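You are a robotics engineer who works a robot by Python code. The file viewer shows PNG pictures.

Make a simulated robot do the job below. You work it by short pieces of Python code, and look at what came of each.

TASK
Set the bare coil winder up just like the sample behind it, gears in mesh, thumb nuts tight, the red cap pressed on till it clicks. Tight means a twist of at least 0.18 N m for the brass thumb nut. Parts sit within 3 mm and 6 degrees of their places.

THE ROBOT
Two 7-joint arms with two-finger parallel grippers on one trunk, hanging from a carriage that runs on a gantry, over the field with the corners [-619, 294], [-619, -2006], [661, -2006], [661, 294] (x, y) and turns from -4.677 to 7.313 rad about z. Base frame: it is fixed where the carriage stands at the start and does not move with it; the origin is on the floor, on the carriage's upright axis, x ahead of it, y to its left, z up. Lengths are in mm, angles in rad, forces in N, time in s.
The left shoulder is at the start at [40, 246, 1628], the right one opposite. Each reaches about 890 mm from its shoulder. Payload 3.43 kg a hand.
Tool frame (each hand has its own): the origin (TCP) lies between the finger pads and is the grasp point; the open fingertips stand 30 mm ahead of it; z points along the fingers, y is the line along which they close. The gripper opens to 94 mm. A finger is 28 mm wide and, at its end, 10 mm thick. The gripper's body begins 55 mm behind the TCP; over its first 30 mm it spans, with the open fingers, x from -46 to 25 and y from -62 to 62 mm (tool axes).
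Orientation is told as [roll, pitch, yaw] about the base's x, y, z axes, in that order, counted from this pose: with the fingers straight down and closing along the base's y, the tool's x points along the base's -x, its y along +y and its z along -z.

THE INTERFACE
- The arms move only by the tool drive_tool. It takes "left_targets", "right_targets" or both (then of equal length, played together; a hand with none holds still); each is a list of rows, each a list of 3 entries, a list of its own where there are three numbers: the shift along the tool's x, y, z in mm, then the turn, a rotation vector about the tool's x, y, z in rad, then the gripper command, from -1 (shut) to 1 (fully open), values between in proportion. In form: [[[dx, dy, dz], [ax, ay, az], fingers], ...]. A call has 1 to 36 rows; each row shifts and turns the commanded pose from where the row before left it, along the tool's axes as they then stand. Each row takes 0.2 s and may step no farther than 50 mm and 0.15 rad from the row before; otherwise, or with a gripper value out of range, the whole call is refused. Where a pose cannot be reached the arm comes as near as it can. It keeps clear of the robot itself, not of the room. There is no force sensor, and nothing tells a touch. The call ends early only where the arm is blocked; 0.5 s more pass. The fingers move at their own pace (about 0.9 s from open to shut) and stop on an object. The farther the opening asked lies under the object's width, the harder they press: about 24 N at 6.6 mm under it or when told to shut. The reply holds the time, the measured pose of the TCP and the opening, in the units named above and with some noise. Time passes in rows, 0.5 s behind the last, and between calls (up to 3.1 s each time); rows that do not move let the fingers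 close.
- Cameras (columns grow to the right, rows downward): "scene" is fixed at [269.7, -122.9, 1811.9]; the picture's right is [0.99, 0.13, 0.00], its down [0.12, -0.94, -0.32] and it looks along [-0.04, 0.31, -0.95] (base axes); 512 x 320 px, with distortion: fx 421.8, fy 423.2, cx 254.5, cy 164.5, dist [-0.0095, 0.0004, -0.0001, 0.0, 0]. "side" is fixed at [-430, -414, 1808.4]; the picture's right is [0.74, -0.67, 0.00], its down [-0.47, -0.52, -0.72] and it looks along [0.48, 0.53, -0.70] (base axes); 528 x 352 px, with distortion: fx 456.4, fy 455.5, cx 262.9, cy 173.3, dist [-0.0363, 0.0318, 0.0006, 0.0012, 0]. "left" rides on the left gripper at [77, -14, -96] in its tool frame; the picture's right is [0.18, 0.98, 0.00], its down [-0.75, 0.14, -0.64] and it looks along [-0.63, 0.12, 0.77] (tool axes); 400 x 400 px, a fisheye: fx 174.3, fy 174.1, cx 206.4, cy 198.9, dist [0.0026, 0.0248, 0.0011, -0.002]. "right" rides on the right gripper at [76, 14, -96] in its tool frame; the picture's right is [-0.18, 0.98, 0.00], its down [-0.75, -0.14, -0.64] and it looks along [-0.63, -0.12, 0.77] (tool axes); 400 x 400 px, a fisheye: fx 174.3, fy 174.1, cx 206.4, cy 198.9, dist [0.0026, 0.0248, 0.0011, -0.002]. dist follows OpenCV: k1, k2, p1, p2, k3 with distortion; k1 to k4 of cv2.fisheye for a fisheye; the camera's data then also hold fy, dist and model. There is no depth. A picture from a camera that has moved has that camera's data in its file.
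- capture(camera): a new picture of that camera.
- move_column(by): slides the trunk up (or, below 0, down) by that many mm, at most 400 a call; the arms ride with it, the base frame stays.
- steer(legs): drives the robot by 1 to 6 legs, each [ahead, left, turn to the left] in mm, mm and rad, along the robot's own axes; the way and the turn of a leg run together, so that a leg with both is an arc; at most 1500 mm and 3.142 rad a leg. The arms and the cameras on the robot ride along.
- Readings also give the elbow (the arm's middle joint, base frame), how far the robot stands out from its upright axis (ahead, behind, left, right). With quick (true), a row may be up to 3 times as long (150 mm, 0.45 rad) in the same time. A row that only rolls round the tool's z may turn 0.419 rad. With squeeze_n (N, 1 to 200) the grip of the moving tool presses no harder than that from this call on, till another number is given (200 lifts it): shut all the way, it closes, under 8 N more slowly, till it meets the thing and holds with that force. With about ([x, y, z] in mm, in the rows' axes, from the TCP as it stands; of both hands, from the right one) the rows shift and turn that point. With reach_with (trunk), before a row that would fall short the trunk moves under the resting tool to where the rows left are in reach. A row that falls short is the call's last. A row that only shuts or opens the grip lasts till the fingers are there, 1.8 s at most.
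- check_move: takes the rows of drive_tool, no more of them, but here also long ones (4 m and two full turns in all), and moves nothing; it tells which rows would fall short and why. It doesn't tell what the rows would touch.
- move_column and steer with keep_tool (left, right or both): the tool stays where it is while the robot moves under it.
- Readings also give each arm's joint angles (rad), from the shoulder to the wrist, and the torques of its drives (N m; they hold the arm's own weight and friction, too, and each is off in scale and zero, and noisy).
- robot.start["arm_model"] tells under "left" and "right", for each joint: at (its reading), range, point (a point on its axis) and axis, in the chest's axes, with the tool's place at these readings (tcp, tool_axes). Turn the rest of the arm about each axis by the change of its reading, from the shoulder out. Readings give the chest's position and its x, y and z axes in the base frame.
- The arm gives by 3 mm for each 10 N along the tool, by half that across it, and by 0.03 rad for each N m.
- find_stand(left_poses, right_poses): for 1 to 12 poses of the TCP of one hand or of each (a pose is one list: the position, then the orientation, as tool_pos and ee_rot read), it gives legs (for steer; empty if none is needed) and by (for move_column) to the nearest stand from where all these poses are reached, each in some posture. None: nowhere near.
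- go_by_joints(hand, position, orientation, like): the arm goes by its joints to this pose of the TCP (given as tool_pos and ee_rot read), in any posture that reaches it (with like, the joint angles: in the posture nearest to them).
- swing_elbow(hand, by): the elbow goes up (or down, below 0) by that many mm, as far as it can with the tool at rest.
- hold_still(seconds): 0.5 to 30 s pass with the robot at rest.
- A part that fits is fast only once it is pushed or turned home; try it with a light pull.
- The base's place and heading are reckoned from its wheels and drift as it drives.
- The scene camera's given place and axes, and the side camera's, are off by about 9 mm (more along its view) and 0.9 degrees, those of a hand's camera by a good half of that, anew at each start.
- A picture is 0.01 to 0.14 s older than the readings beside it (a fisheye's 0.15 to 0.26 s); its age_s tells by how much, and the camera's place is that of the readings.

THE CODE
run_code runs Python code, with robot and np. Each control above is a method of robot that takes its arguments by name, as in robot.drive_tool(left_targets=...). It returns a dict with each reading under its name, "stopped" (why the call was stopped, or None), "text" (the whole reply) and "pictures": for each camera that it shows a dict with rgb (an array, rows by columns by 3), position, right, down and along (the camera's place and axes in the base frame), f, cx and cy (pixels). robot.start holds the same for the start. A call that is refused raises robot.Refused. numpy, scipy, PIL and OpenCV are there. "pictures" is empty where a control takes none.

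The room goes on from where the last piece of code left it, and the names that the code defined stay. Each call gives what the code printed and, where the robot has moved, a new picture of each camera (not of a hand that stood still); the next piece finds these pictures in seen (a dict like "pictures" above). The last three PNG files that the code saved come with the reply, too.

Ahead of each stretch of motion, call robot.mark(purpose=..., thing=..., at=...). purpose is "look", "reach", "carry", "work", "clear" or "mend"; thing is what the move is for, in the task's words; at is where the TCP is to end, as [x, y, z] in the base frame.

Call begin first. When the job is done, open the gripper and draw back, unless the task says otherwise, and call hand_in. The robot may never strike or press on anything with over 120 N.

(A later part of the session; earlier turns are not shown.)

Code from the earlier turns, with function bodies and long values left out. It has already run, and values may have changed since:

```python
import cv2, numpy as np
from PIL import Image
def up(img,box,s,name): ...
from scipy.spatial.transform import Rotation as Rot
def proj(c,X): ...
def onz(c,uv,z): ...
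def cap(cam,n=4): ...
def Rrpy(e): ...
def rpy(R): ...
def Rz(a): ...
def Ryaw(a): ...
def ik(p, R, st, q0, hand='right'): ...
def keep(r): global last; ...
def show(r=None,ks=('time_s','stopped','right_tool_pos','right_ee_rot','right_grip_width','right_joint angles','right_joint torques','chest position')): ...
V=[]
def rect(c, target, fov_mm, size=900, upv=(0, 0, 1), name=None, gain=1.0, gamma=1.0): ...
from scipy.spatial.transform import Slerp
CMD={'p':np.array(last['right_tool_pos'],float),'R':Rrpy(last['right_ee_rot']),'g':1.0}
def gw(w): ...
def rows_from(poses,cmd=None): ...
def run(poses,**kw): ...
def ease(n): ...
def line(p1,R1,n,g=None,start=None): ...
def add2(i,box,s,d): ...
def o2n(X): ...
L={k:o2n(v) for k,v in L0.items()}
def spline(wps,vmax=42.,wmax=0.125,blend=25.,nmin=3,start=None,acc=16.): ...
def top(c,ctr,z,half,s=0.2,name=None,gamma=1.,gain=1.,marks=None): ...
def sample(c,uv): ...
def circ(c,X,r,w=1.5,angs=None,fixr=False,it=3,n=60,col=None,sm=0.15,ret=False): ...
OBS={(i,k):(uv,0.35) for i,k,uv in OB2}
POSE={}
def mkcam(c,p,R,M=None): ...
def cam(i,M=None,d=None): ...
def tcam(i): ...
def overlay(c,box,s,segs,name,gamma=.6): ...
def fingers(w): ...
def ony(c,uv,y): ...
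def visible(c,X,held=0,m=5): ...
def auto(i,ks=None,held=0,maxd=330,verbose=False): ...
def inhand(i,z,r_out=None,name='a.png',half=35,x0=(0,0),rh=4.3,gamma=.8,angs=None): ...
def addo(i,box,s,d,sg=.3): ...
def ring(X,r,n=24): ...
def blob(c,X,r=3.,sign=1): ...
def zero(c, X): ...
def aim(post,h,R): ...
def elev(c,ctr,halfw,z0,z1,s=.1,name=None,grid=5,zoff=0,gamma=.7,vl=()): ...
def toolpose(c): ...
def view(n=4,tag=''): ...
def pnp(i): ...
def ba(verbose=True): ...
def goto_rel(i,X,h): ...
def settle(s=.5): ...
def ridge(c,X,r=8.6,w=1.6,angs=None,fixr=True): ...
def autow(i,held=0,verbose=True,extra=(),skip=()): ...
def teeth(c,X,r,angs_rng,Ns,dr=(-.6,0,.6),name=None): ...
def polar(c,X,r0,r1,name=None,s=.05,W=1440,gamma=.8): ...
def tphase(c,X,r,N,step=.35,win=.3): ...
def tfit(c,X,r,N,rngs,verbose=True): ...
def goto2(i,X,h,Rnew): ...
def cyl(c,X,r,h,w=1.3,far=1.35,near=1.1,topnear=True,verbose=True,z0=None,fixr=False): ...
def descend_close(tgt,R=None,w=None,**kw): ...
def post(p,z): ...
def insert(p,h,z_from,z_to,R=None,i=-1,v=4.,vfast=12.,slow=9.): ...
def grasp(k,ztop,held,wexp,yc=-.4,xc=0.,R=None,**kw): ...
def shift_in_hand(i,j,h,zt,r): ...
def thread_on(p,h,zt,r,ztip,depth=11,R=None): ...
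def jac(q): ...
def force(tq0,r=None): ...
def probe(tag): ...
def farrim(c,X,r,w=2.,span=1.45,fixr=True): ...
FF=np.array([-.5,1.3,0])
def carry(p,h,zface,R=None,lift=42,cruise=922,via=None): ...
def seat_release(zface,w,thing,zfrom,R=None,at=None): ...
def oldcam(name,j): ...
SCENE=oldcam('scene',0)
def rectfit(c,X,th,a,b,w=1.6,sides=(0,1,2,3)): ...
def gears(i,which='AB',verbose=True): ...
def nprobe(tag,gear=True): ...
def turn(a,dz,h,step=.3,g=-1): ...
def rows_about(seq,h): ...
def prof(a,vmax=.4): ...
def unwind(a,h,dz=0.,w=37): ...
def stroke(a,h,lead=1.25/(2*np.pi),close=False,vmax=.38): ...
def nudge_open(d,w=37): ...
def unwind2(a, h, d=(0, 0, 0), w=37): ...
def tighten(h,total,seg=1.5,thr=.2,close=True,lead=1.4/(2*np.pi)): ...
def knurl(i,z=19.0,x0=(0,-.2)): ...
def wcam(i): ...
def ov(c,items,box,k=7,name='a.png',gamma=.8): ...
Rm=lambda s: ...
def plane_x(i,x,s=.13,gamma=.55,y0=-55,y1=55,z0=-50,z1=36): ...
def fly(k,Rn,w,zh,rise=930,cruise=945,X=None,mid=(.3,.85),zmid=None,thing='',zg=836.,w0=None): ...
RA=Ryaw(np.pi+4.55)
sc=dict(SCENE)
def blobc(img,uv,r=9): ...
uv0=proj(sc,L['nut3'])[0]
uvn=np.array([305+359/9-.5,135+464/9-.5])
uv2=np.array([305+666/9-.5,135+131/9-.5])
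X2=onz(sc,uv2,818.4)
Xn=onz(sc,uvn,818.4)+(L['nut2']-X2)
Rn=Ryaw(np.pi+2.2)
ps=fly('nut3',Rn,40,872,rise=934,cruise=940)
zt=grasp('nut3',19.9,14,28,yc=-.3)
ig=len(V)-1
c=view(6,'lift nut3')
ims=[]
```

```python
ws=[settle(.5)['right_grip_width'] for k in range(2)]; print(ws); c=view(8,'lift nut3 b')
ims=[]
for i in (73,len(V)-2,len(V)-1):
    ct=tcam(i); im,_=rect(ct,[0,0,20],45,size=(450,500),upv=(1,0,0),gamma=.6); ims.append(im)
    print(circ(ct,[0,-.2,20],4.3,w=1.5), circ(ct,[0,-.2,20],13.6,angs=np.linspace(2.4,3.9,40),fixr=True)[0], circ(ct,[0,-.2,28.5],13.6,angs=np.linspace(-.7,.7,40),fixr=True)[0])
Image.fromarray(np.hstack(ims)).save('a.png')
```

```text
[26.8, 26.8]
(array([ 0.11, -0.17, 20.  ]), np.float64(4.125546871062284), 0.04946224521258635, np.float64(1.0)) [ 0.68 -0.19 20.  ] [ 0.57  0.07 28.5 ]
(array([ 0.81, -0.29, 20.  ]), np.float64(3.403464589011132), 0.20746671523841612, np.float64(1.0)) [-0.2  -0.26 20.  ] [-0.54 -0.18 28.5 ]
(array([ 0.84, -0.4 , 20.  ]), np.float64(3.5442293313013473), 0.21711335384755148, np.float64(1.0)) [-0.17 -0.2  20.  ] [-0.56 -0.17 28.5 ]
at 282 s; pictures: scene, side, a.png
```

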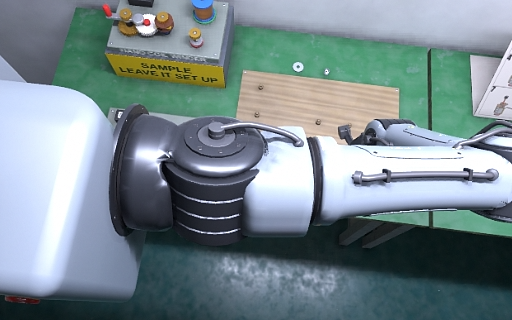

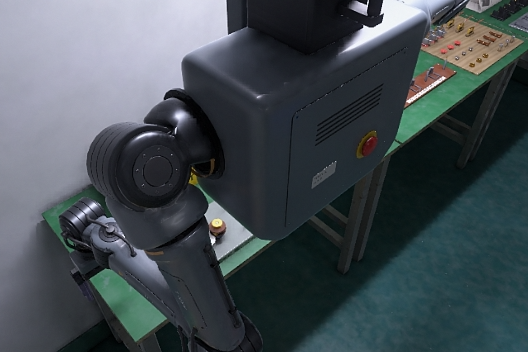

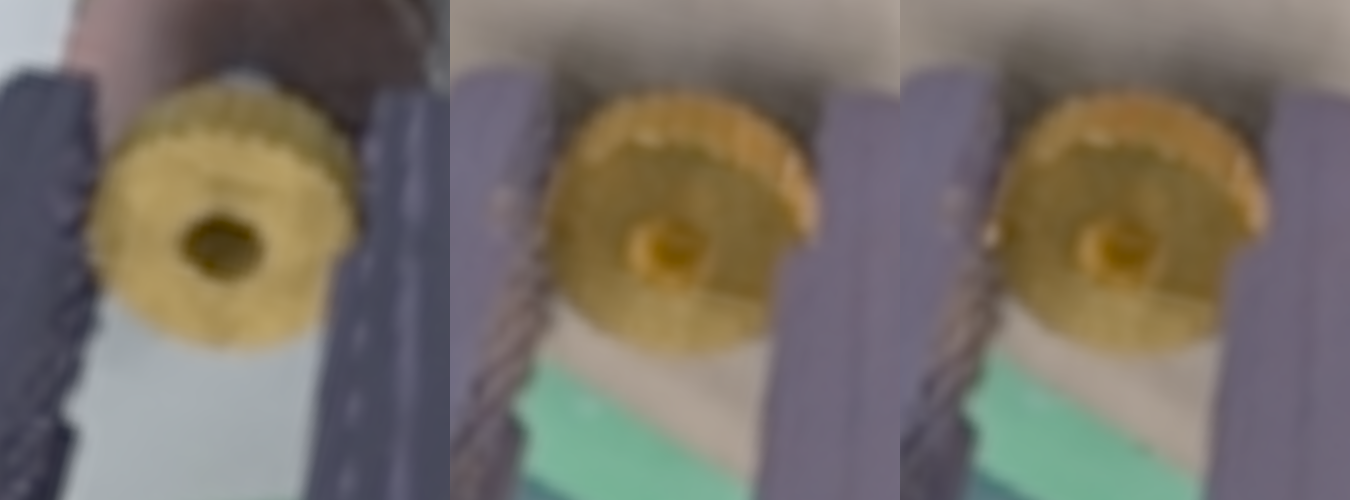

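```python
def carry(p,h,zface,R=None,lift=42,cruise=922,via=None,vmax=42.,top_min=934,acc=16.):
    R=CMD['R'] if R is None else R; Ra=CMD['R']; t=post(p,zface)-R@h+FF; p0=CMD['p'].copy()
    d=(p0-t)[:2]; D=np.linalg.norm(d); d/=D; sl=Slerp([0,1],Rot.from_matrix([Ra,R])); Rm_=lambda s: sl(s).as_matrix()
    top_=max(t[2]+14,top_min)
    w=[(p0+[0,0,lift],Ra,-1),(np.r_[t[:2]+d*D*.68,cruise],Rm_(.4),-1)]+([(np.array(via,float),R,-1)] if via is not None else [(np.r_[t[:2]+d*min(70,D*.3),top_+4],Rm_(.95),-1)])
    if top_-t[2]>20: w.append((np.r_[t[:2],top_-6],R,-1))
    w.append((t,R,-1))
    ps=spline(w,blend=26,vmax=vmax,acc=acc); r=run(ps); settle(); return view(8,'low '+p)
zt=np.array([-.35,-.2,20.1]); h=np.array([-.35,-.2,33.1])
carry('A',h,875.4+4.5,R=RA,lift=22,cruise=920,vmax=36,acc=10)
ct=tcam(-1); print(circ(ct,[0,-.2,20],4.3,w=1.5), circ(ct,[0,-.2,20],13.6,angs=np.linspace(2.4,3.9,40),fixr=True)[0], circ(ct,[0,-.2,28.5],13.6,angs=np.linspace(-.7,.7,40),fixr=True)[0])
rect(ct,[0,0,20],60,size=(800,800),upv=(1,0,0),gamma=.6,name='a.png')
autow(-1,held=14,skip=('At',)); gears(-1); pnp(-1); c=cam(-1); print('face',c['tp']+c['tR']@h,'post',L['At'])
```

```text
t 287.6 stop None pos [-109.6, 212.5, 913.5] err [ 0.46 -1.6   0.5 ] rot err(mrad) [-4.93  0.81 -2.41] w 0.0 q7 -2.775 tq [14.71, -2.47, 6.57, 0.54, 0.04, 0.15, -0.03]
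(array([ 0.66, -2.14, 20.  ]), np.float64(4.055805274695724), 0.21967866133629066, np.float64(0.75)) [ 1.3   1.57 20.  ] [ 1.98 -0.1  28.5 ]
[('Eb', [-0.3, -0.0]), ('wFL', [0.0, 0.0]), ('wBL', [0.1, -0.0])]
Ag [ 0.35 -0.25  0.  ] phase 0.046 0.014 12
face [-109.79  214.35  879.36] post [-109.29  213.17  875.85]
at 288 s; pictures: scene, right, side, a.png
```

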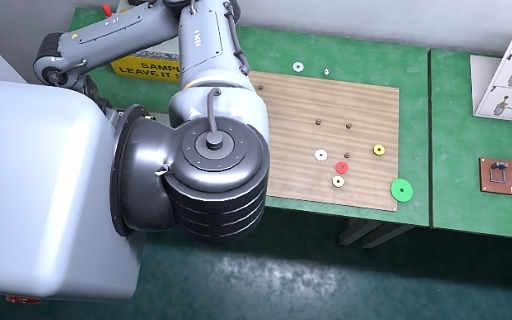

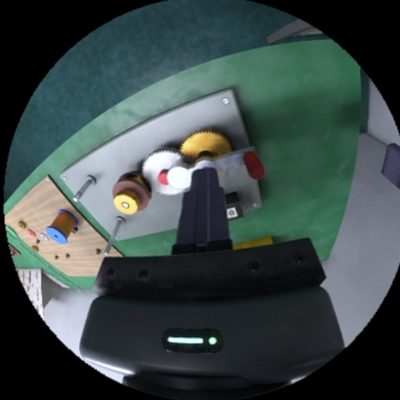

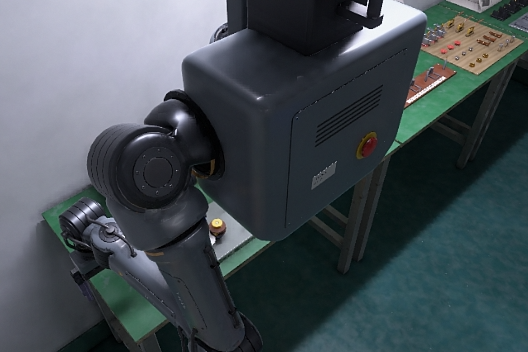

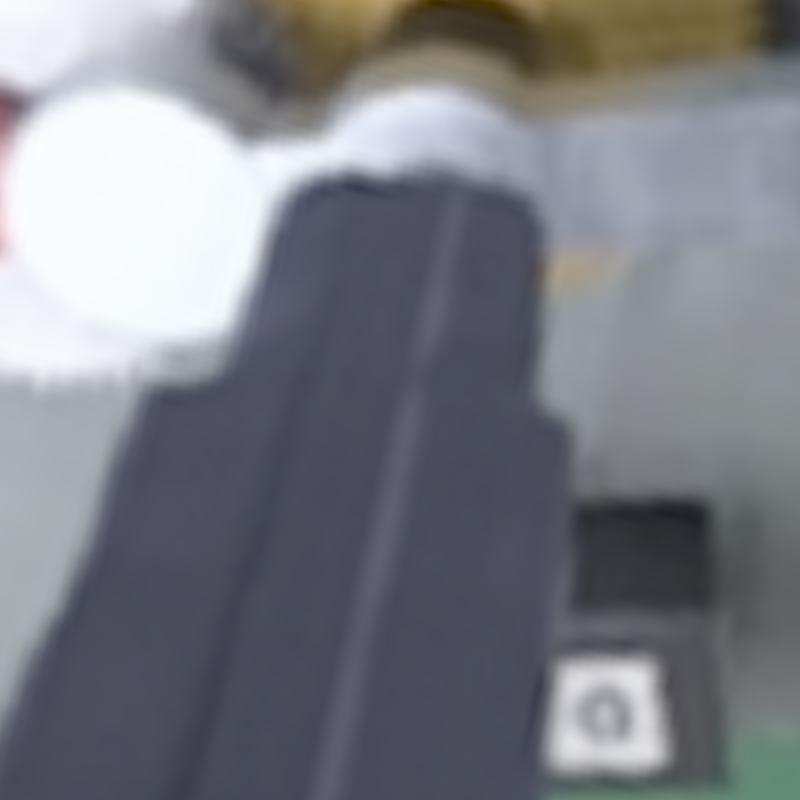

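```python
s=cap('scene',12)
im=cv2.resize(s['f32'][135:205,305:420],None,fx=9,fy=9,interpolation=cv2.INTER_CUBIC); Image.fromarray(np.clip(im,0,255).astype(np.uint8)).save('b.png')
for j,a in enumerate(robot.start['arm_model']['right']['joints'] if isinstance(robot.start['arm_model']['right'],dict) and 'joints' in robot.start['arm_model']['right'] else []): print(j,a)
Xn=onz(sc,np.array([338.,181.5]),818.4)+(L['nut2']-X2); L['nut3']=np.r_[Xn[:2],818.4]; print(L['nut3'])
for key in [k for k in OBS if k[1]=='nut3']: OBS.pop(key)
Rn=Ryaw(np.pi+3.0); ps=fly('nut2',Rn,40,872,rise=934,cruise=942)
print(len(ps))
robot.mark(purpose='mend',thing='thumb nut for the crank post',at=[547.,295.5,838.])
run(ps); settle(); c=view(8,'hover nut2'); print(auto(-1,verbose=True)); c=cam(-1); print(c['tp'])
print(circ(c,L['nut2'],4.3),circ(c,L['nut2'],13.6))
top(c,L['nut2'],818.4,30,.07,'a.png',marks=[(*L['nut2'][:2],4.3),(*L['nut2'][:2],14)])
```

```text
[449.37 196.28 818.4 ]
19
t 292.3 stop None pos [547.8, 295.0, 873.4] err [ 0.77 -0.35  1.4 ] rot err(mrad) [-2.83  1.41  2.59] w 39.9 q7 -2.834 tq [12.26, 9.66, 4.71, -1.89, -0.09, 0.17, 0.04]
nut2 [-0.02  0.07  0.  ] 4.27 0.25 0.95 True
red [-0.01 -0.1   0.  ] 4.45 0.1 1.0 True
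w1 [0.03 0.05 0.  ] 4.36 0.09 1.0 True
['nut2', 'red', 'w1']
[546.9  296.16 872.49]
(array([547.  , 295.41, 818.44]), np.float64(4.287435258614161), 0.20097685434574775, np.float64(0.85)) (array([547.4 , 295.36, 818.44]), np.float64(13.016984913725041), 0.19958038736732142, np.float64(0.9166666666666666))
at 293 s; pictures: scene, right, side, b.png, a.png
```

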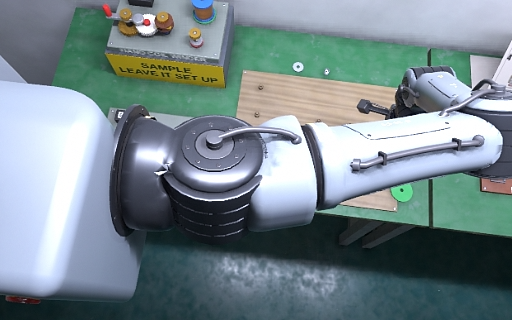

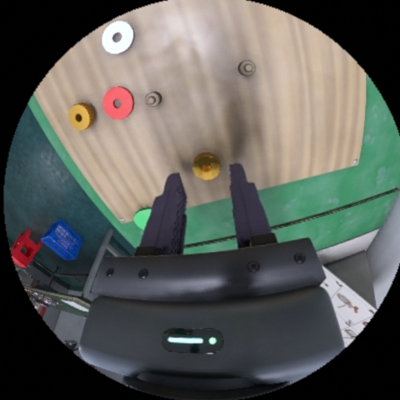

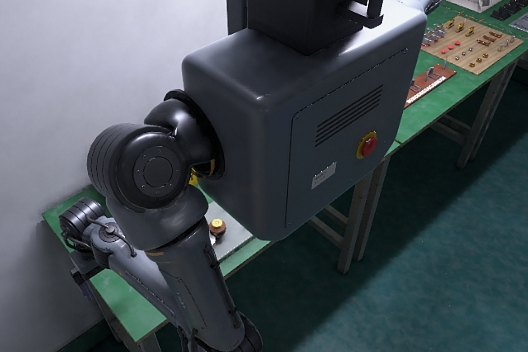

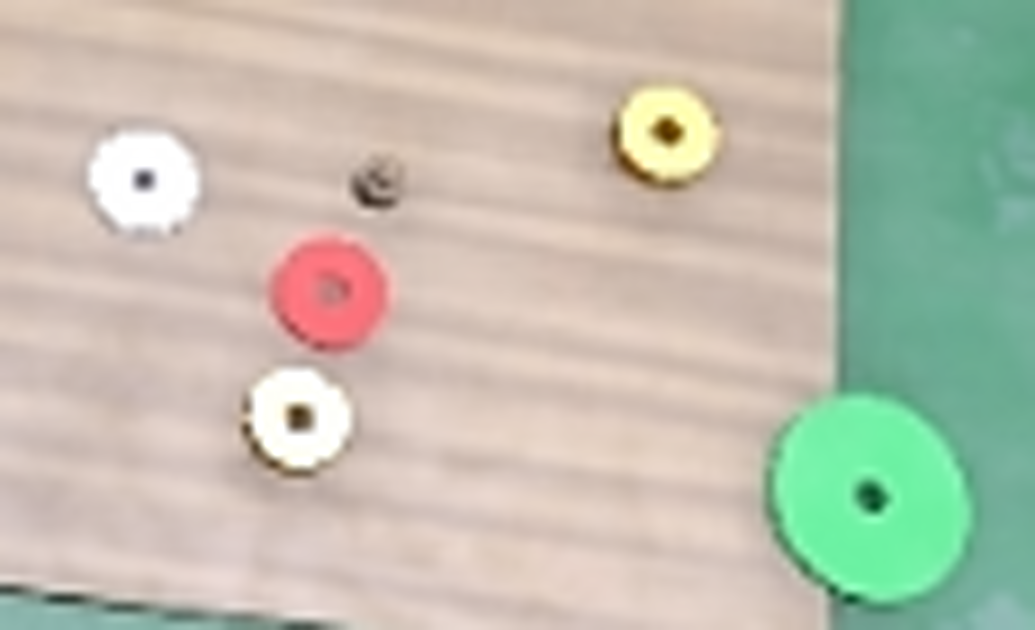

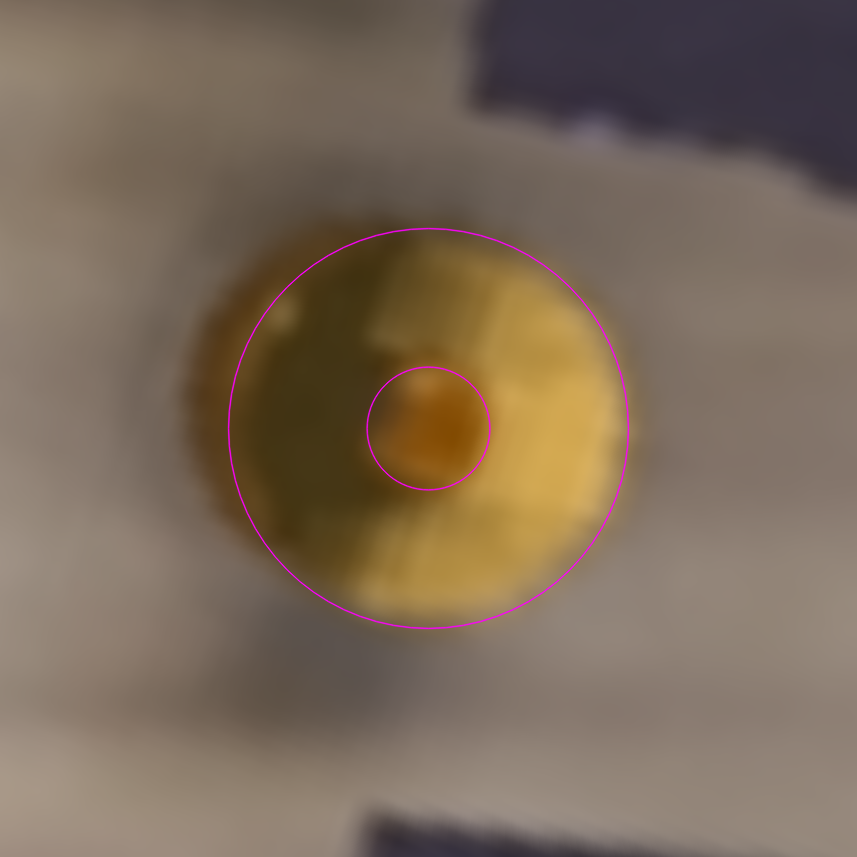

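```python
L['nut2']=np.array([547.1,295.4,818.4])
zt=grasp('nut2',19.3,14,28,yc=-.3); ig=len(V)-1
def nutpose(i,z=None):
    ct=tcam(i); z=zt[2] if z is None else z
    f=lambda o: None if o is None else o[0][:2].round(2)
    return f(circ(ct,[0,-.2,z],4.3,w=1.5)), f(circ(ct,[0,-.2,z],13.6,angs=np.linspace(2.4,3.9,40),fixr=True)), f(circ(ct,[0,-.2,z+8.5],13.6,angs=np.linspace(-.7,.7,40),fixr=True))
print(nutpose(ig))
robot.mark(purpose='carry',thing='thumb nut for the crank post',at=[-109.3,213.1,901.])
run(spline([(CMD['p']+[0,0,55],CMD['R'],-1)],vmax=16,acc=6)); c=view(6,'lift nut2'); print(nutpose(len(V)-1))
ims=[]
for i in (ig,len(V)-1):
    ct=tcam(i); im,_=rect(ct,[0,0,20],60,size=(500,600),upv=(1,0,0),gamma=.6); ims.append(im)
Image.fromarray(np.hstack(ims)).save('a.png')
```

```text
grasp at [547.27 294.91 837.21]
t 294.9 stop None pos [548.5, 294.5, 837.4] err [ 1.23 -0.41  0.19] rot err(mrad) [-1.13 -0.85  4.59] w 26.7 q7 -2.813 tq [12.44, 11.27, 4.11, -2.22, 0.02, 0.23, 0.06]
in hand [ 0.33 -0.07 18.89] [547.44 295.44 837.29]
(array([-0.01, -0.25]), array([ 0.47, -0.14]), array([-0.02, -0.47]))
t 296.4 stop None pos [548.5, 293.1, 892.1] err [ 1.23 -1.81 -0.11] rot err(mrad) [-1.13 -0.85  2.59] w 26.7 q7 -2.854 tq [11.51, 7.65, 5.29, -2.34, -0.02, 0.35, 0.03]
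(array([ 0.22, -0.31]), array([ 0.52, -0.18]), array([-0.04, -0.24]))
at 296 s; pictures: scene, right, side, a.png
```

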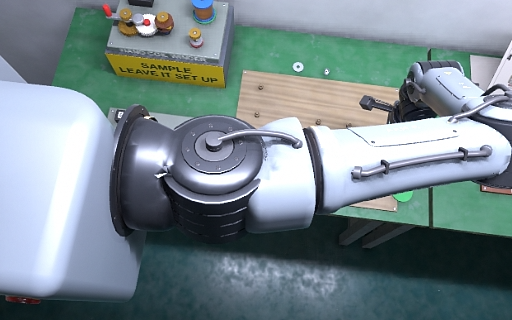

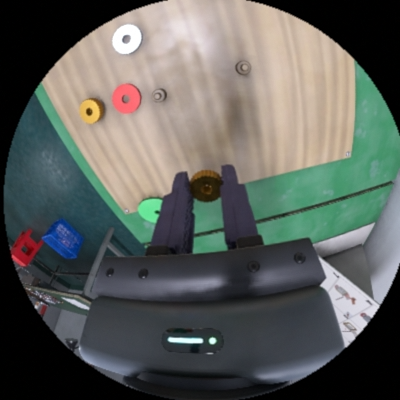

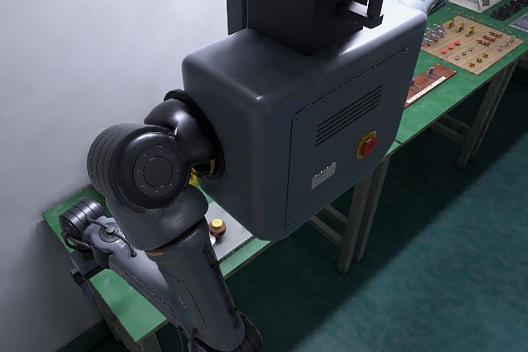

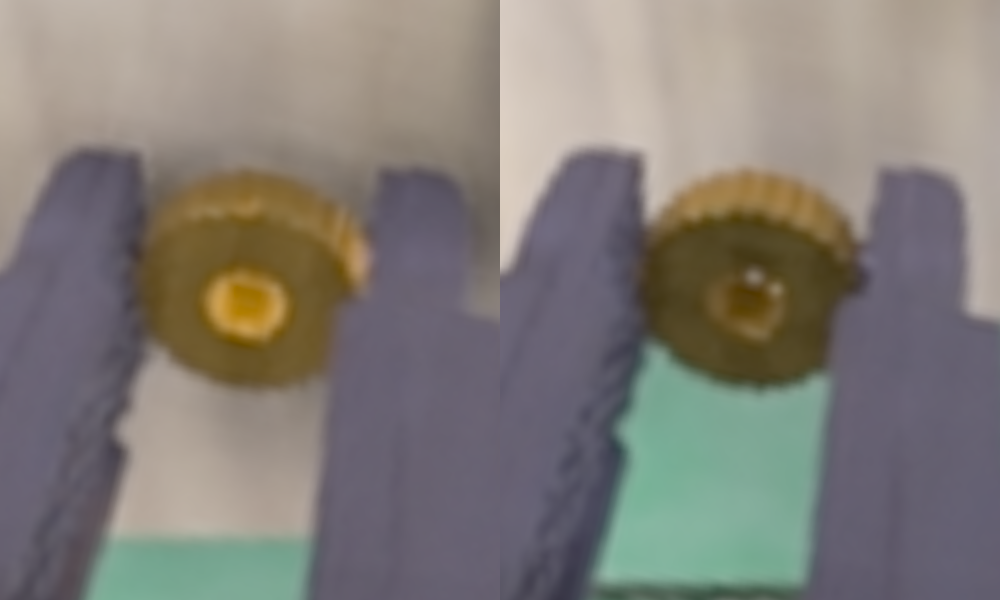

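```python
h=np.array([.15,-.25,31.9]); RA=CMD['R'].copy()
t=post('A',875.4+4.5)-RA@h+FF; p0=CMD['p'].copy(); pm=np.r_[p0[:2]+.27*(t-p0)[:2],912]
run(spline([(pm,RA,-1)],vmax=30,acc=8)); c=view(4,'mid nut2'); print(nutpose(len(V)-1))
if last['right_grip_width']>25:
    d=(p0-t)[:2]/np.linalg.norm((p0-t)[:2])
    ps=spline([(np.r_[t[:2]+d*230,936],RA,-1),(np.r_[t[:2]+d*60,938],RA,-1),(np.r_[t[:2],928],RA,-1),(t,RA,-1)],blend=26,vmax=32,acc=8)
    run(ps); settle(); c=view(8,'low A nut2'); print(nutpose(len(V)-1))
    rect(tcam(-1),[0,0,20],60,size=(800,800),upv=(1,0,0),gamma=.6,name='a.png')
    autow(-1,held=14,skip=('At',)); gears(-1); pnp(-1); c=cam(-1); print('face',c['tp']+c['tR']@h,'post',L['At'])
```

```text
t 298.8 stop None pos [370.1, 272.8, 911.4] err [ 0.19 -0.44 -0.6 ] rot err(mrad) [-0.85  1.13  4.59] w 26.7 q7 -2.428 tq [11.51, 5.57, 5.7, 0.16, -0.09, 0.33, 0.07]
(array([-0.82, -0.2 ]), array([ 0.21, -0.17]), array([-0.16, -0.25]))
t 303.2 stop None pos [-110.3, 213.7, 911.8] err [-0.68 -0.94  0.  ] rot err(mrad) [-0.85  1.13  2.59] w 26.7 q7 -1.241 tq [14.99, -2.64, 6.75, 0.83, 0.07, 0.13, 0.08]
(array([-0.04, -0.22]), array([ 0.63, -0.61]), array([-0.08, -0.3 ]))
[('wFL', [-0.2, 0.3]), ('wBL', [0.1, -0.0]), ('z0', [0.1, -0.1]), ('z1', [-0.0, -0.0]), ('z2', [-0.0, 0.0]), ('z3', [0.0, 0.0])]
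Ag [ 0.29 -0.95  0.  ] phase 0.056 0.093 15
face [-110.02  213.92  879.24] post [-109.29  213.17  875.85]
at 304 s; pictures: scene, right, side, a.png
```

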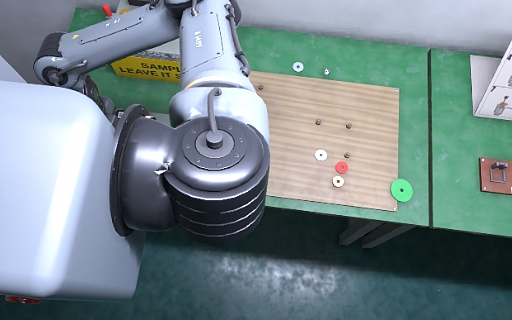

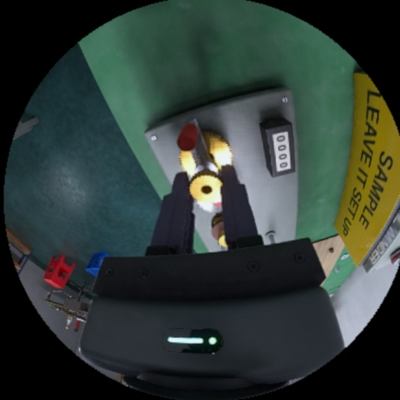

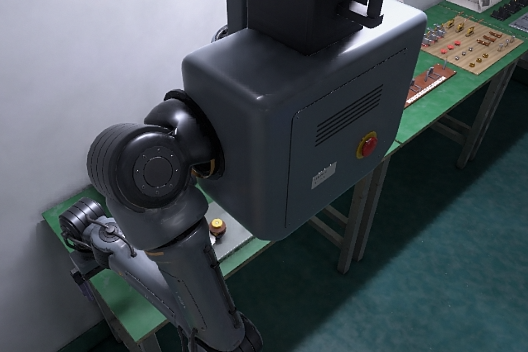

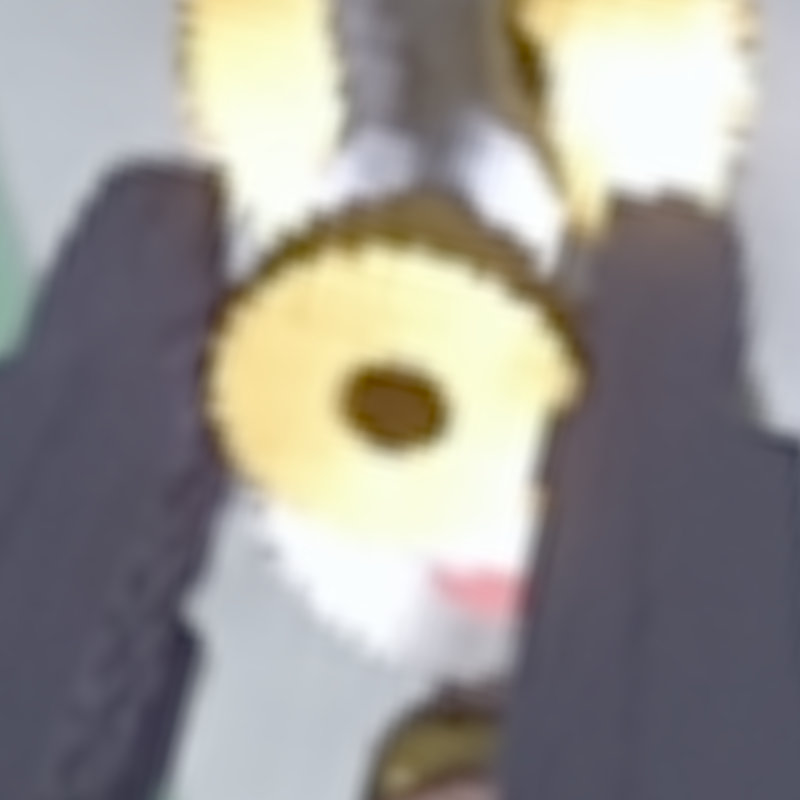

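```python
h=np.array([0.,-.25,31.9]); i0=len(V)-1; tq0=V[i0]['tq']
tgt=goto2(-1,post('A',879.2),h,RA); print(tgt-CMD['p'])
ps=[(tgt+[0,0,dz],RA,-1) for dz in (-.8,-3,-5.5,-8)]
run(ps); settle(); fz,f=nprobe('nut step A',gear=False); print(nutpose(len(V)-1))
rect(tcam(-1),[0,0,20],60,size=(800,800),upv=(1,0,0),gamma=.8,name='a.png')
```

```text
[ 0.56 -0.79 -0.04]
t 304.9 stop None pos [-108.0, 212.7, 903.1] err [ 1.06 -1.16 -0.66] rot err(mrad) [-1.13 -0.85  4.59] w 26.7 q7 -1.257 tq [15.08, -2.3, 6.82, 0.74, 0.15, 0.15, 0.0]
   cmd z 903.76 face [-108.8   213.21  871.02] F [-0.    0.45 -0.43] tq7 0.04 shift 0.0
(array([-0.01, -0.2 ]), array([ 0.81, -0.47]), array([ 0.08, -0.13]))
at 305 s; pictures: scene, right, side, a.png
```

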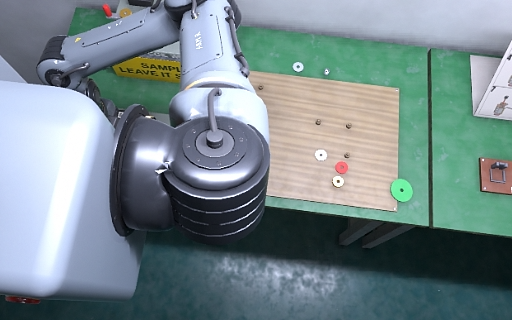

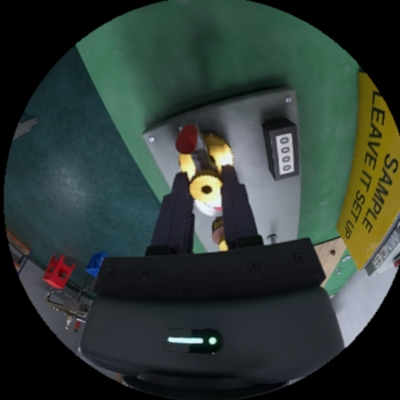

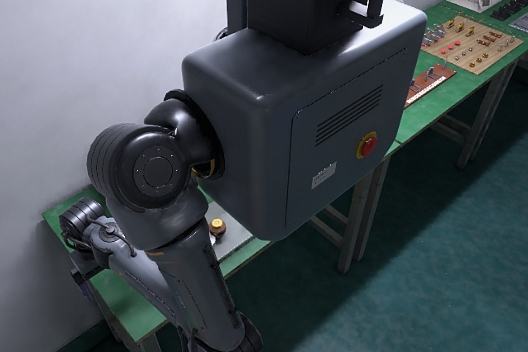

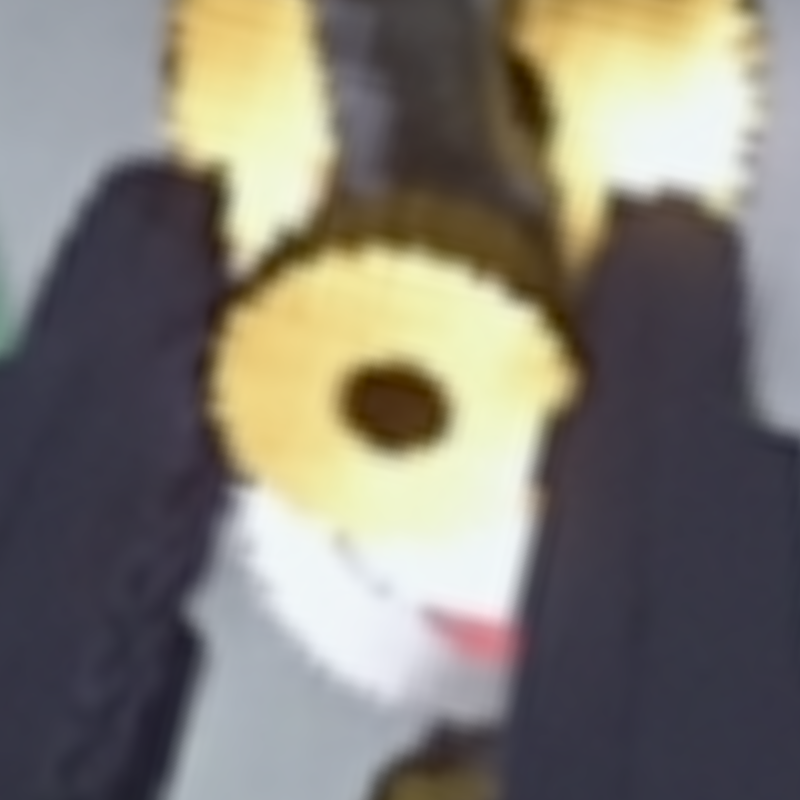

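```python
p=CMD['p'].copy(); run([(p+[-.15,0,-2],RA,-1),(p+[-.3,0,-3.5],RA,-1)]); fz,f=nprobe('nut step A',gear=False); print(nutpose(len(V)-1))
rows=[[[0,0,0],[0,0,float(x)],-1] for x in prof(4.15,.38)]
print(robot.check_move(right_targets=rows)['text'][:600])
```

```text
t 306.0 stop None pos [-109.8, 212.5, 901.4] err [-0.44 -1.36  1.14] rot err(mrad) [-1.13 -0.85  4.59] w 26.7 q7 -1.262 tq [15.84, -3.14, 6.78, 0.44, 0.04, 0.27, -0.01]
   cmd z 900.26 face [-108.79  213.23  869.31] F [-0.57  0.95 -1.63] tq7 -0.01 shift 0.0
(array([-0.01, -0.18]), array([ 0.85, -0.69]), array([0.05, 0.21]))
every row is in reach
at 306 s; pictures: scene, right, side
```

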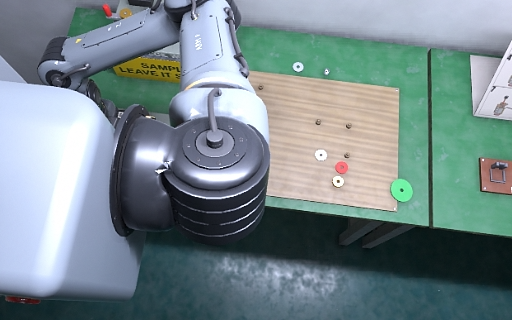

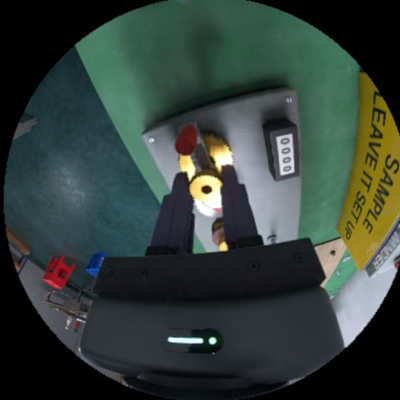

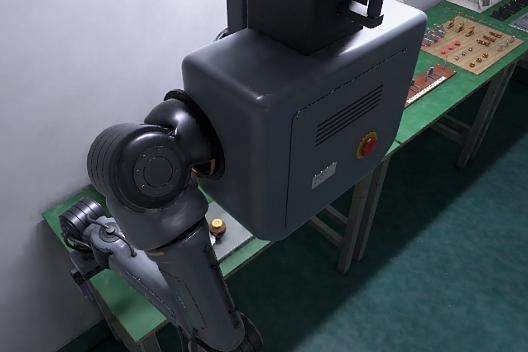

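```python
def crankang(i):
    c=cam(i); X=post('A',863)+[27.2,0,0]; a=np.linspace(0,2*np.pi,90,endpoint=False); pts=X+np.c_[13*np.cos(a),13*np.sin(a),0*a]
    ok=np.array([visible(c,p,14,1.5) for p in pts])&(np.abs(a-np.pi)>.9)
    if ok.sum()<20: return None
    o=circ(c,X,12.8,angs=a[ok],fixr=True,w=2.5)
    return None if o is None else (round(float(np.degrees(np.arctan2(*(o[0]-post('A',863))[1::-1]))),1),round(o[2],2),int(ok.sum()))
robot.mark(purpose='work',thing='thumb nut on the crank post',at=[-109.3,213.1,895.])
stroke(2.9-last['right_joint angles'][6],h,lead=1.25/(2*np.pi)); fz,f=nprobe('turn A'); print(nutpose(len(V)-1),crankang(-1))
up(V[-1]['rgb'],(100,60,300,260),4,'a.png')
```

```text
t 309.0 stop None pos [-108.1, 213.1, 899.4] err [ 1.52 -0.41 -0.03] rot err [-1.84 -0.8   0.41] w 26.8 q [-1.309, -0.522, 2.796] tq [14.92, -3.66, 6.88, 1.51, -0.06, 0.14, 0.09]
   cmd z 899.43 face [-106.59  211.31  866.69] F [ 0.15 -1.76  0.38] tq7 0.09 shift 1.75
(array([ 0.05, -0.16]), array([ 0.09, -0.3 ]), array([1.23, 0.78])) (8.3, 0.71, 46)
at 309 s; pictures: scene, right, side, a.png
```

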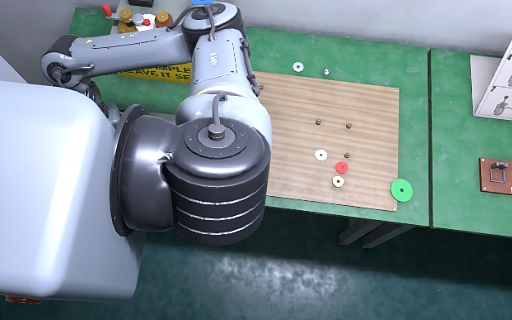

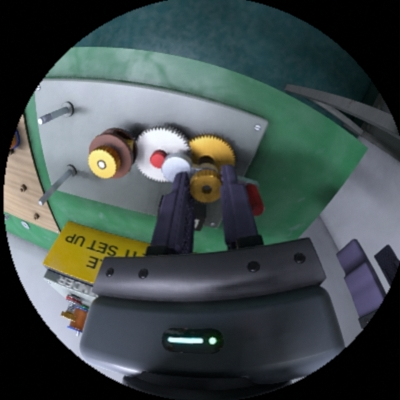

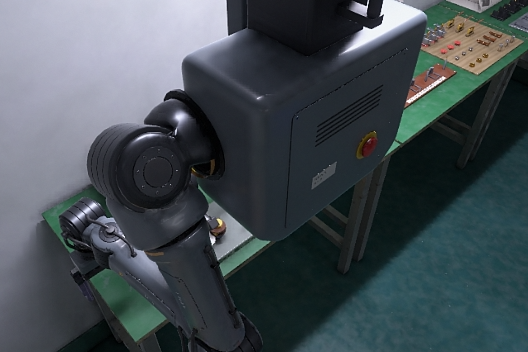

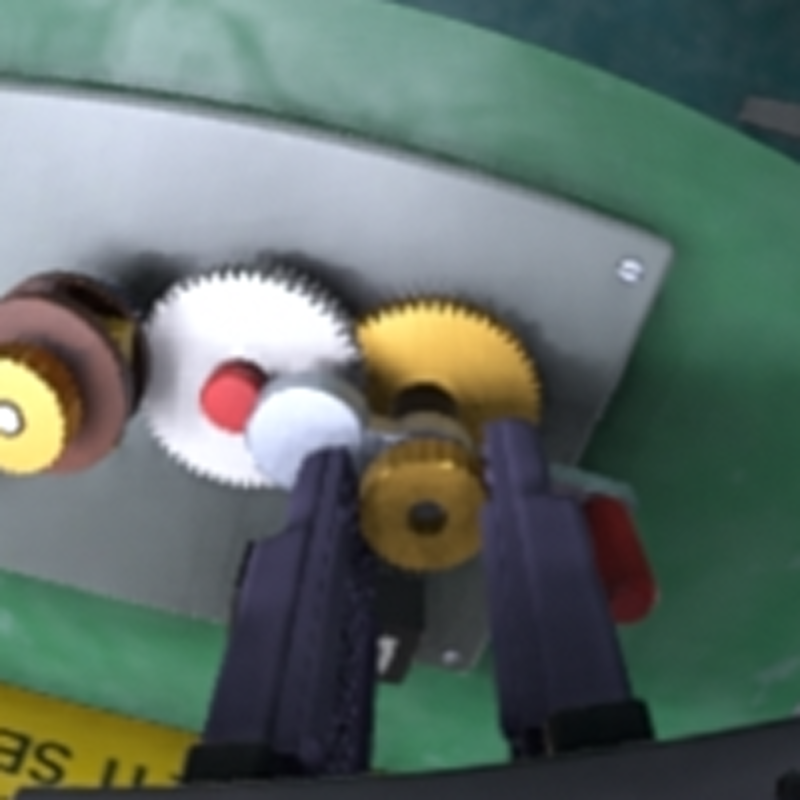

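```python
for key in [k for k in OBS if k[0]==len(V)-1]: OBS.pop(key)
print(settle()['text']); c=view(6,'turn A settled'); autow(-1,held=14); gears(-1); pnp(-1); c=cam(-1); print('face',c['tp']+c['tR']@h,POSE[len(V)-1], nutpose(len(V)-1),crankang(-1))
ov(c,[(post('A',835),4,(0,255,0)),(post('A',863)+[27.2,0,0],13,(0,255,0)),(post('A',891)+[-43,0,0],6,(0,255,0)),(post('A',835),28,(0,255,0)),(post('B',854.5),8,(0,255,0)),(post('C',879),14,(0,255,0))],(80,110,280,240),6)
```

```text
time_s: 309.5
left_tool_pos: [-318.4, 213.9, 945.2]
left_ee_rot: [0.0, -0.001, 1.58]
left_grip_width: 94.0
left_joint angles: [-0.482, -0.042, 0.117, 2.238, 0.093, -1.758, -0.213]
left_joint torques: [1.15, 1.1, 0.5, 7.95, -0.02, -0.03, -0.05]
left_elbow: [-264.4, -142.8, 1094.5]
right_tool_pos: [-108.1, 213.1, 899.4]
right_ee_rot: [0.0, 0.002, 1.982]
right_grip_width: 26.8
right_joint angles: [1.044, -0.066, -1.859, 1.55, -1.309, -0.522, 2.794]
right_joint torques: [15.11, -4.77, 6.56, 1.65, -0.05, 0.22, -0.06]
right_elbow: [161.6, 278.5, 1234.3]
trunk travel left (down, up): [-566.0, 215.0]
robot x, y, heading: [-26.1, -50.8, 1.58]
stands out: [401.0, 155.0, 348.0, 307.0]
chest position: [-30.0, -51.4, 1412.4]
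chest axes: [[-0.0108, 0.9999, 0.0], [-0.9999, -0.0108, 0.0], [0.0, 0.0, 1.0]]
[('Db', [-0.1, -0.1]), ('Eb', [-0.1, 0.1]), ('wFL', [0.0, -0.0]), ('wBL', [0.1, 0.0])]
Bg [-0.16 -0.44  0.  ] phase -0.491 0.022 14
face [-109.06  213.36  867.02] [-0.47  0.43 -0.43 -0.    0.   -0.  ] (array([ 0.09, -0.2 ]), array([ 0.1 , -0.22]), array([ 0.12, -0.4 ])) (-0.7, 0.15, 49)
at 309 s; pictures: scene, side, a.png
```

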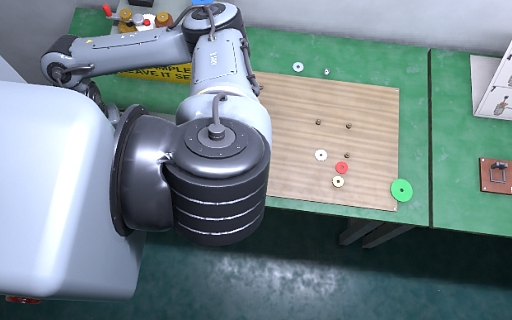

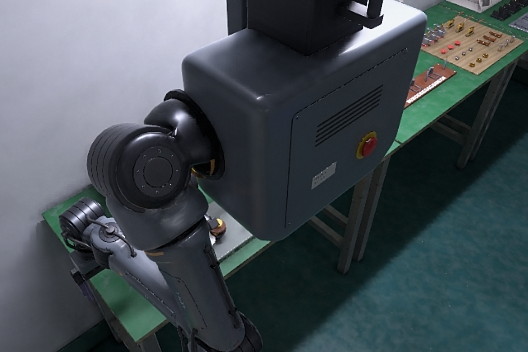

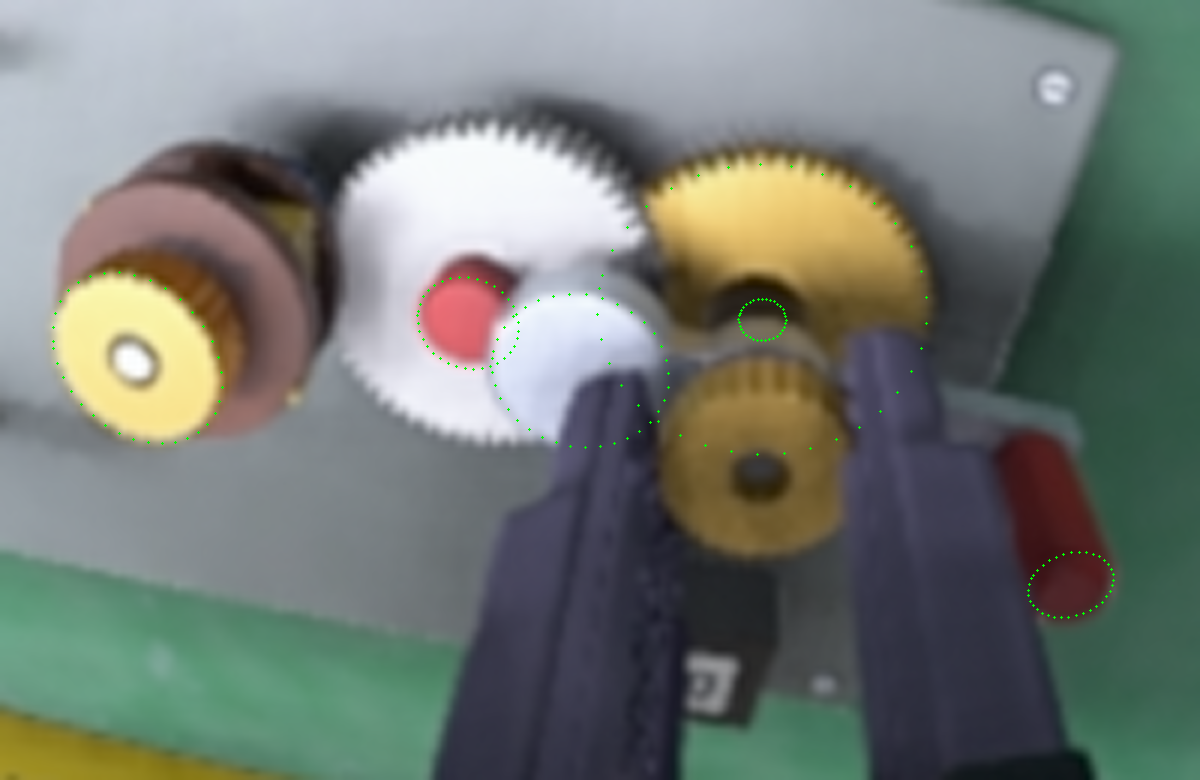

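```python
unwind2(5.6,h,d=(0,0,.6),w=36); c=view(3,'unwound A'); h=np.array([0.,-.25,32.5])
print(nutpose(len(V)-1,19.5), last['right_elbow'])
stroke(min(5.7,2.88-last['right_joint angles'][6]+.1),h,close=True); settle(); c=view(6,'turn A 2'); autow(-1,held=14); gears(-1); pnp(-1); c=cam(-1); print('tool',c['tp'], nutpose(len(V)-1,19.5),crankang(-1),last['right_elbow'])
up(V[-1]['rgb'],(100,90,300,250),5,'a.png')
```

```text
t 313.9 stop None pos [-108.0, 213.2, 899.4] w 35.3 q [-1.021, -0.258, -2.604] tq [15.25, -1.35, 6.55, 0.3, -0.02, 0.21, 0.08]
(array([ 0.16, -1.18]), array([ 0.29, -1.29]), array([ 1.16, -3.99])) [115.8, 303.2, 1317.8]
t 318.1 stop None pos [-109.0, 213.3, 899.0] err [ 0.62 -0.21  0.08] rot err [ 1.74 -1.41  1.41] w 26.5 q [-1.3, -0.513, 2.786] tq [14.52, -3.51, 6.79, 1.33, 0.08, 0.22, 0.07]
[('Db', [-0.3, 0.0]), ('Eb', [-0.0, 0.3]), ('wFL', [0.3, 0.0]), ('wBL', [-0.2, -0.3])]
Bg [-0.3  -0.23  0.  ] phase 0.498 0.017 14
tool [-109.36  213.17  898.36] (array([-0.3 , -0.25]), array([-0.27, -0.15]), array([0.61, 0.28])) (-0.3, 0.14, 50) [158.2, 276.7, 1238.4]
at 319 s; pictures: scene, side, a.png
```

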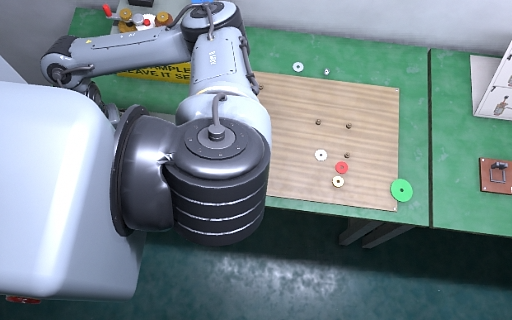

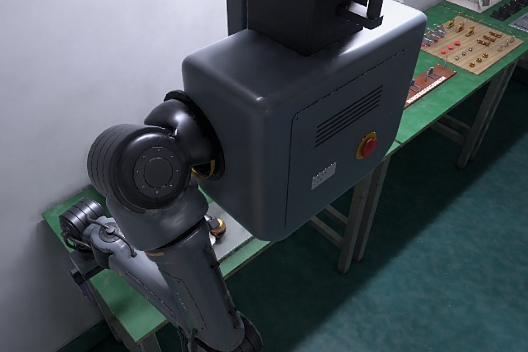

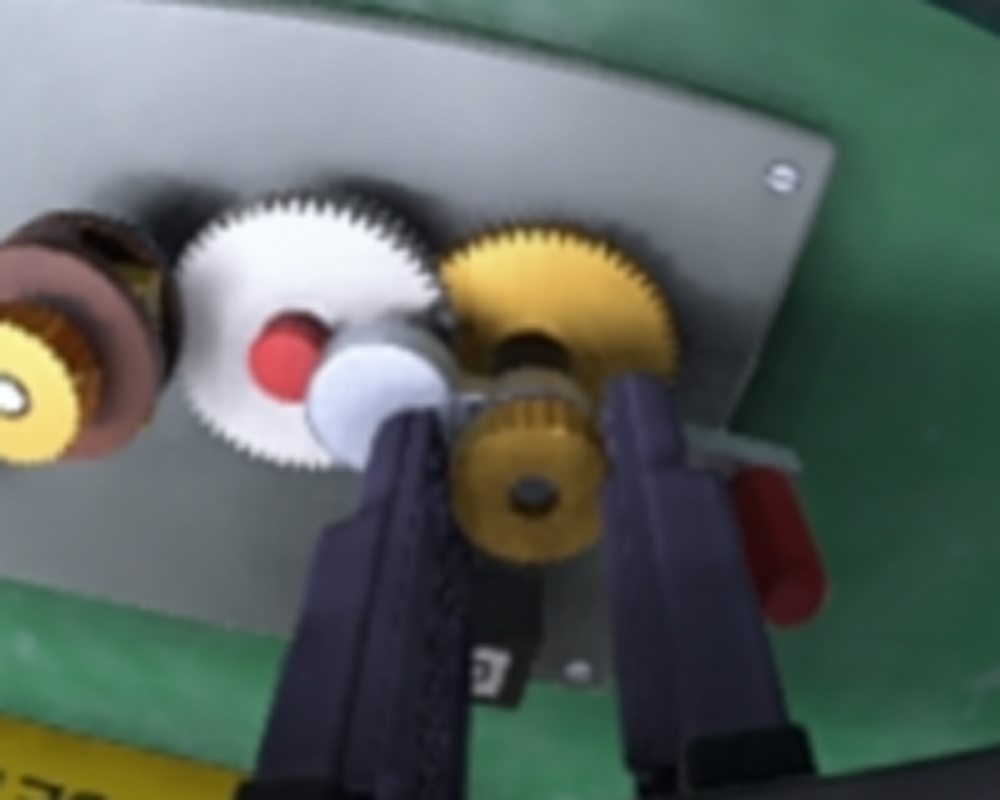

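```python
def nutz(i,p,z0):
    c=cam(i); X=post(p,z0); out=[]
    d=c['position']-X; a0=np.arctan2(d[1],d[0])
    for o in (circ(c,X,4.3,w=1.5),circ(c,X,13.6,angs=a0+np.pi+np.linspace(-.7,.7,40),fixr=True,w=1.5)):
        if o is None: out.append(None); continue
        v=o[0]-c['position']; s=((X-c['position'])[:2]@v[:2])/(v[:2]@v[:2]); out.append(round(float(c['position'][2]+s*v[2]),2))
    return out
for i in range(len(V)-8,len(V)): 
    if 'unwound' not in V[i]['tag'] and V[i]['tag']!='turn A': print(V[i]['tag'],cam(i)['tp'],nutz(i,'A',cam(i)['tp'][2]-19))
ims=[]
for i in (len(V)-3,len(V)-1):
    im,_=rect(cam(i),post('A',872),44,size=(550,550),upv=(0,0,1),gamma=.7); ims.append(im)
Image.fromarray(np.hstack(ims)).save('a.png')
```

```text
mid nut2 [369.64 273.16 912.17] [893.28, 892.87]
low A nut2 [-109.82  214.2   911.14] [891.24, 890.43]
nut step A [-108.73  213.48  902.92] [884.64, 883.64]
nut step A [-108.74  213.51  901.21] [882.94, 881.95]
turn A settled [-109.28  213.31  898.92] [880.15, 880.16]
turn A 2 [-109.36  213.17  898.36] [879.47, 879.35]
at 319 s; pictures: a.png
```

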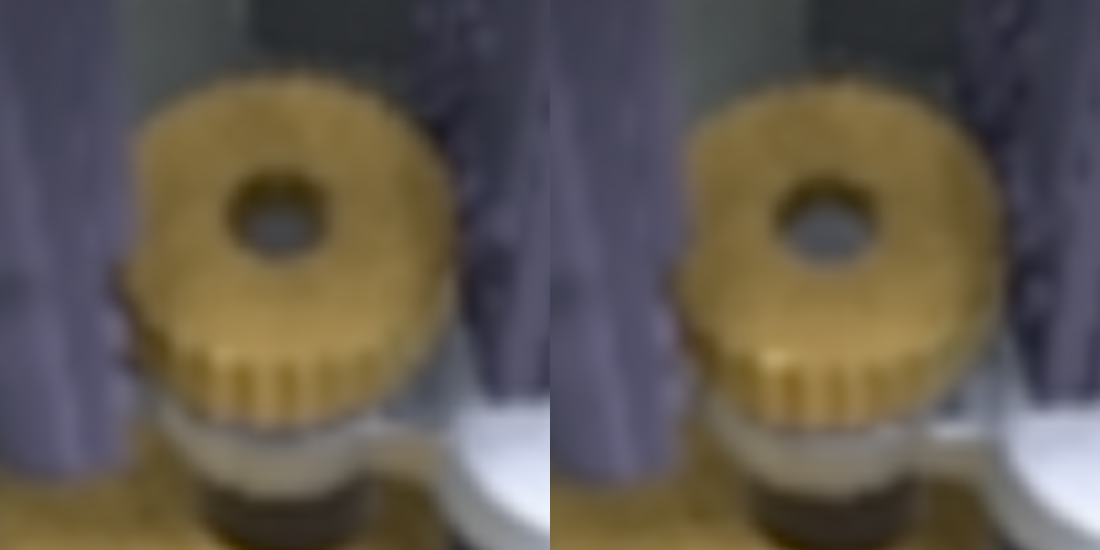

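```python
for k in range(2):
    unwind2(5.7,h,d=(0,0,.15),w=36); stroke(5.7,h,close=True)
    if last['stopped'] or last['right_joint torques'][6]>.2: break
settle(); c=view(6,'turn A 4'); autow(-1,held=14); gears(-1); pnp(-1); c=cam(-1); print('tool',c['tp'],nutz(len(V)-1,'A',877.3),crankang(-1))
rect(c,post('A',872),60,size=(700,700),upv=(0,0,1),gamma=.7,name='a.png')
```

```text
t 322.9 stop None pos [-109.0, 213.0, 898.8] w 36.4 q [-1.033, -0.276, -2.735] tq [15.04, -2.03, 6.33, 0.15, 0.14, 0.39, -0.02]
t 327.4 stop None pos [-108.9, 211.6, 897.1] err [ 0.72 -1.91 -0.83] rot err [-0.5  -1.32  4.41] w 26.5 q [-1.321, -0.539, 2.759] tq [14.61, -3.91, 6.71, 1.75, -0.08, 0.17, 0.08]
t 331.8 stop None pos [-108.2, 213.2, 896.3] w 36.5 q [-1.014, -0.26, -2.724] tq [15.19, -1.41, 6.64, 0.15, 0.01, 0.31, 0.09]
t 336.3 stop None pos [-109.2, 212.4, 895.3] err [ 0.42 -1.11 -1.65] rot err [-1.4  -1.74  7.41] w 26.6 q [-1.309, -0.534, 2.752] tq [13.67, -4.19, 5.91, 2.02, -0.04, 0.68, 0.14]
[('Eb', [0.1, -0.0]), ('wFL', [0.0, -0.2]), ('wBL', [0.0, 0.2])]
Bg [-0.16 -0.56  0.  ] phase 0.499 0.023 16
tool [-109.39  213.61  894.56] [876.39, 876.44] (-0.7, 0.14, 50)
at 337 s; pictures: scene, right, side, a.png
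```

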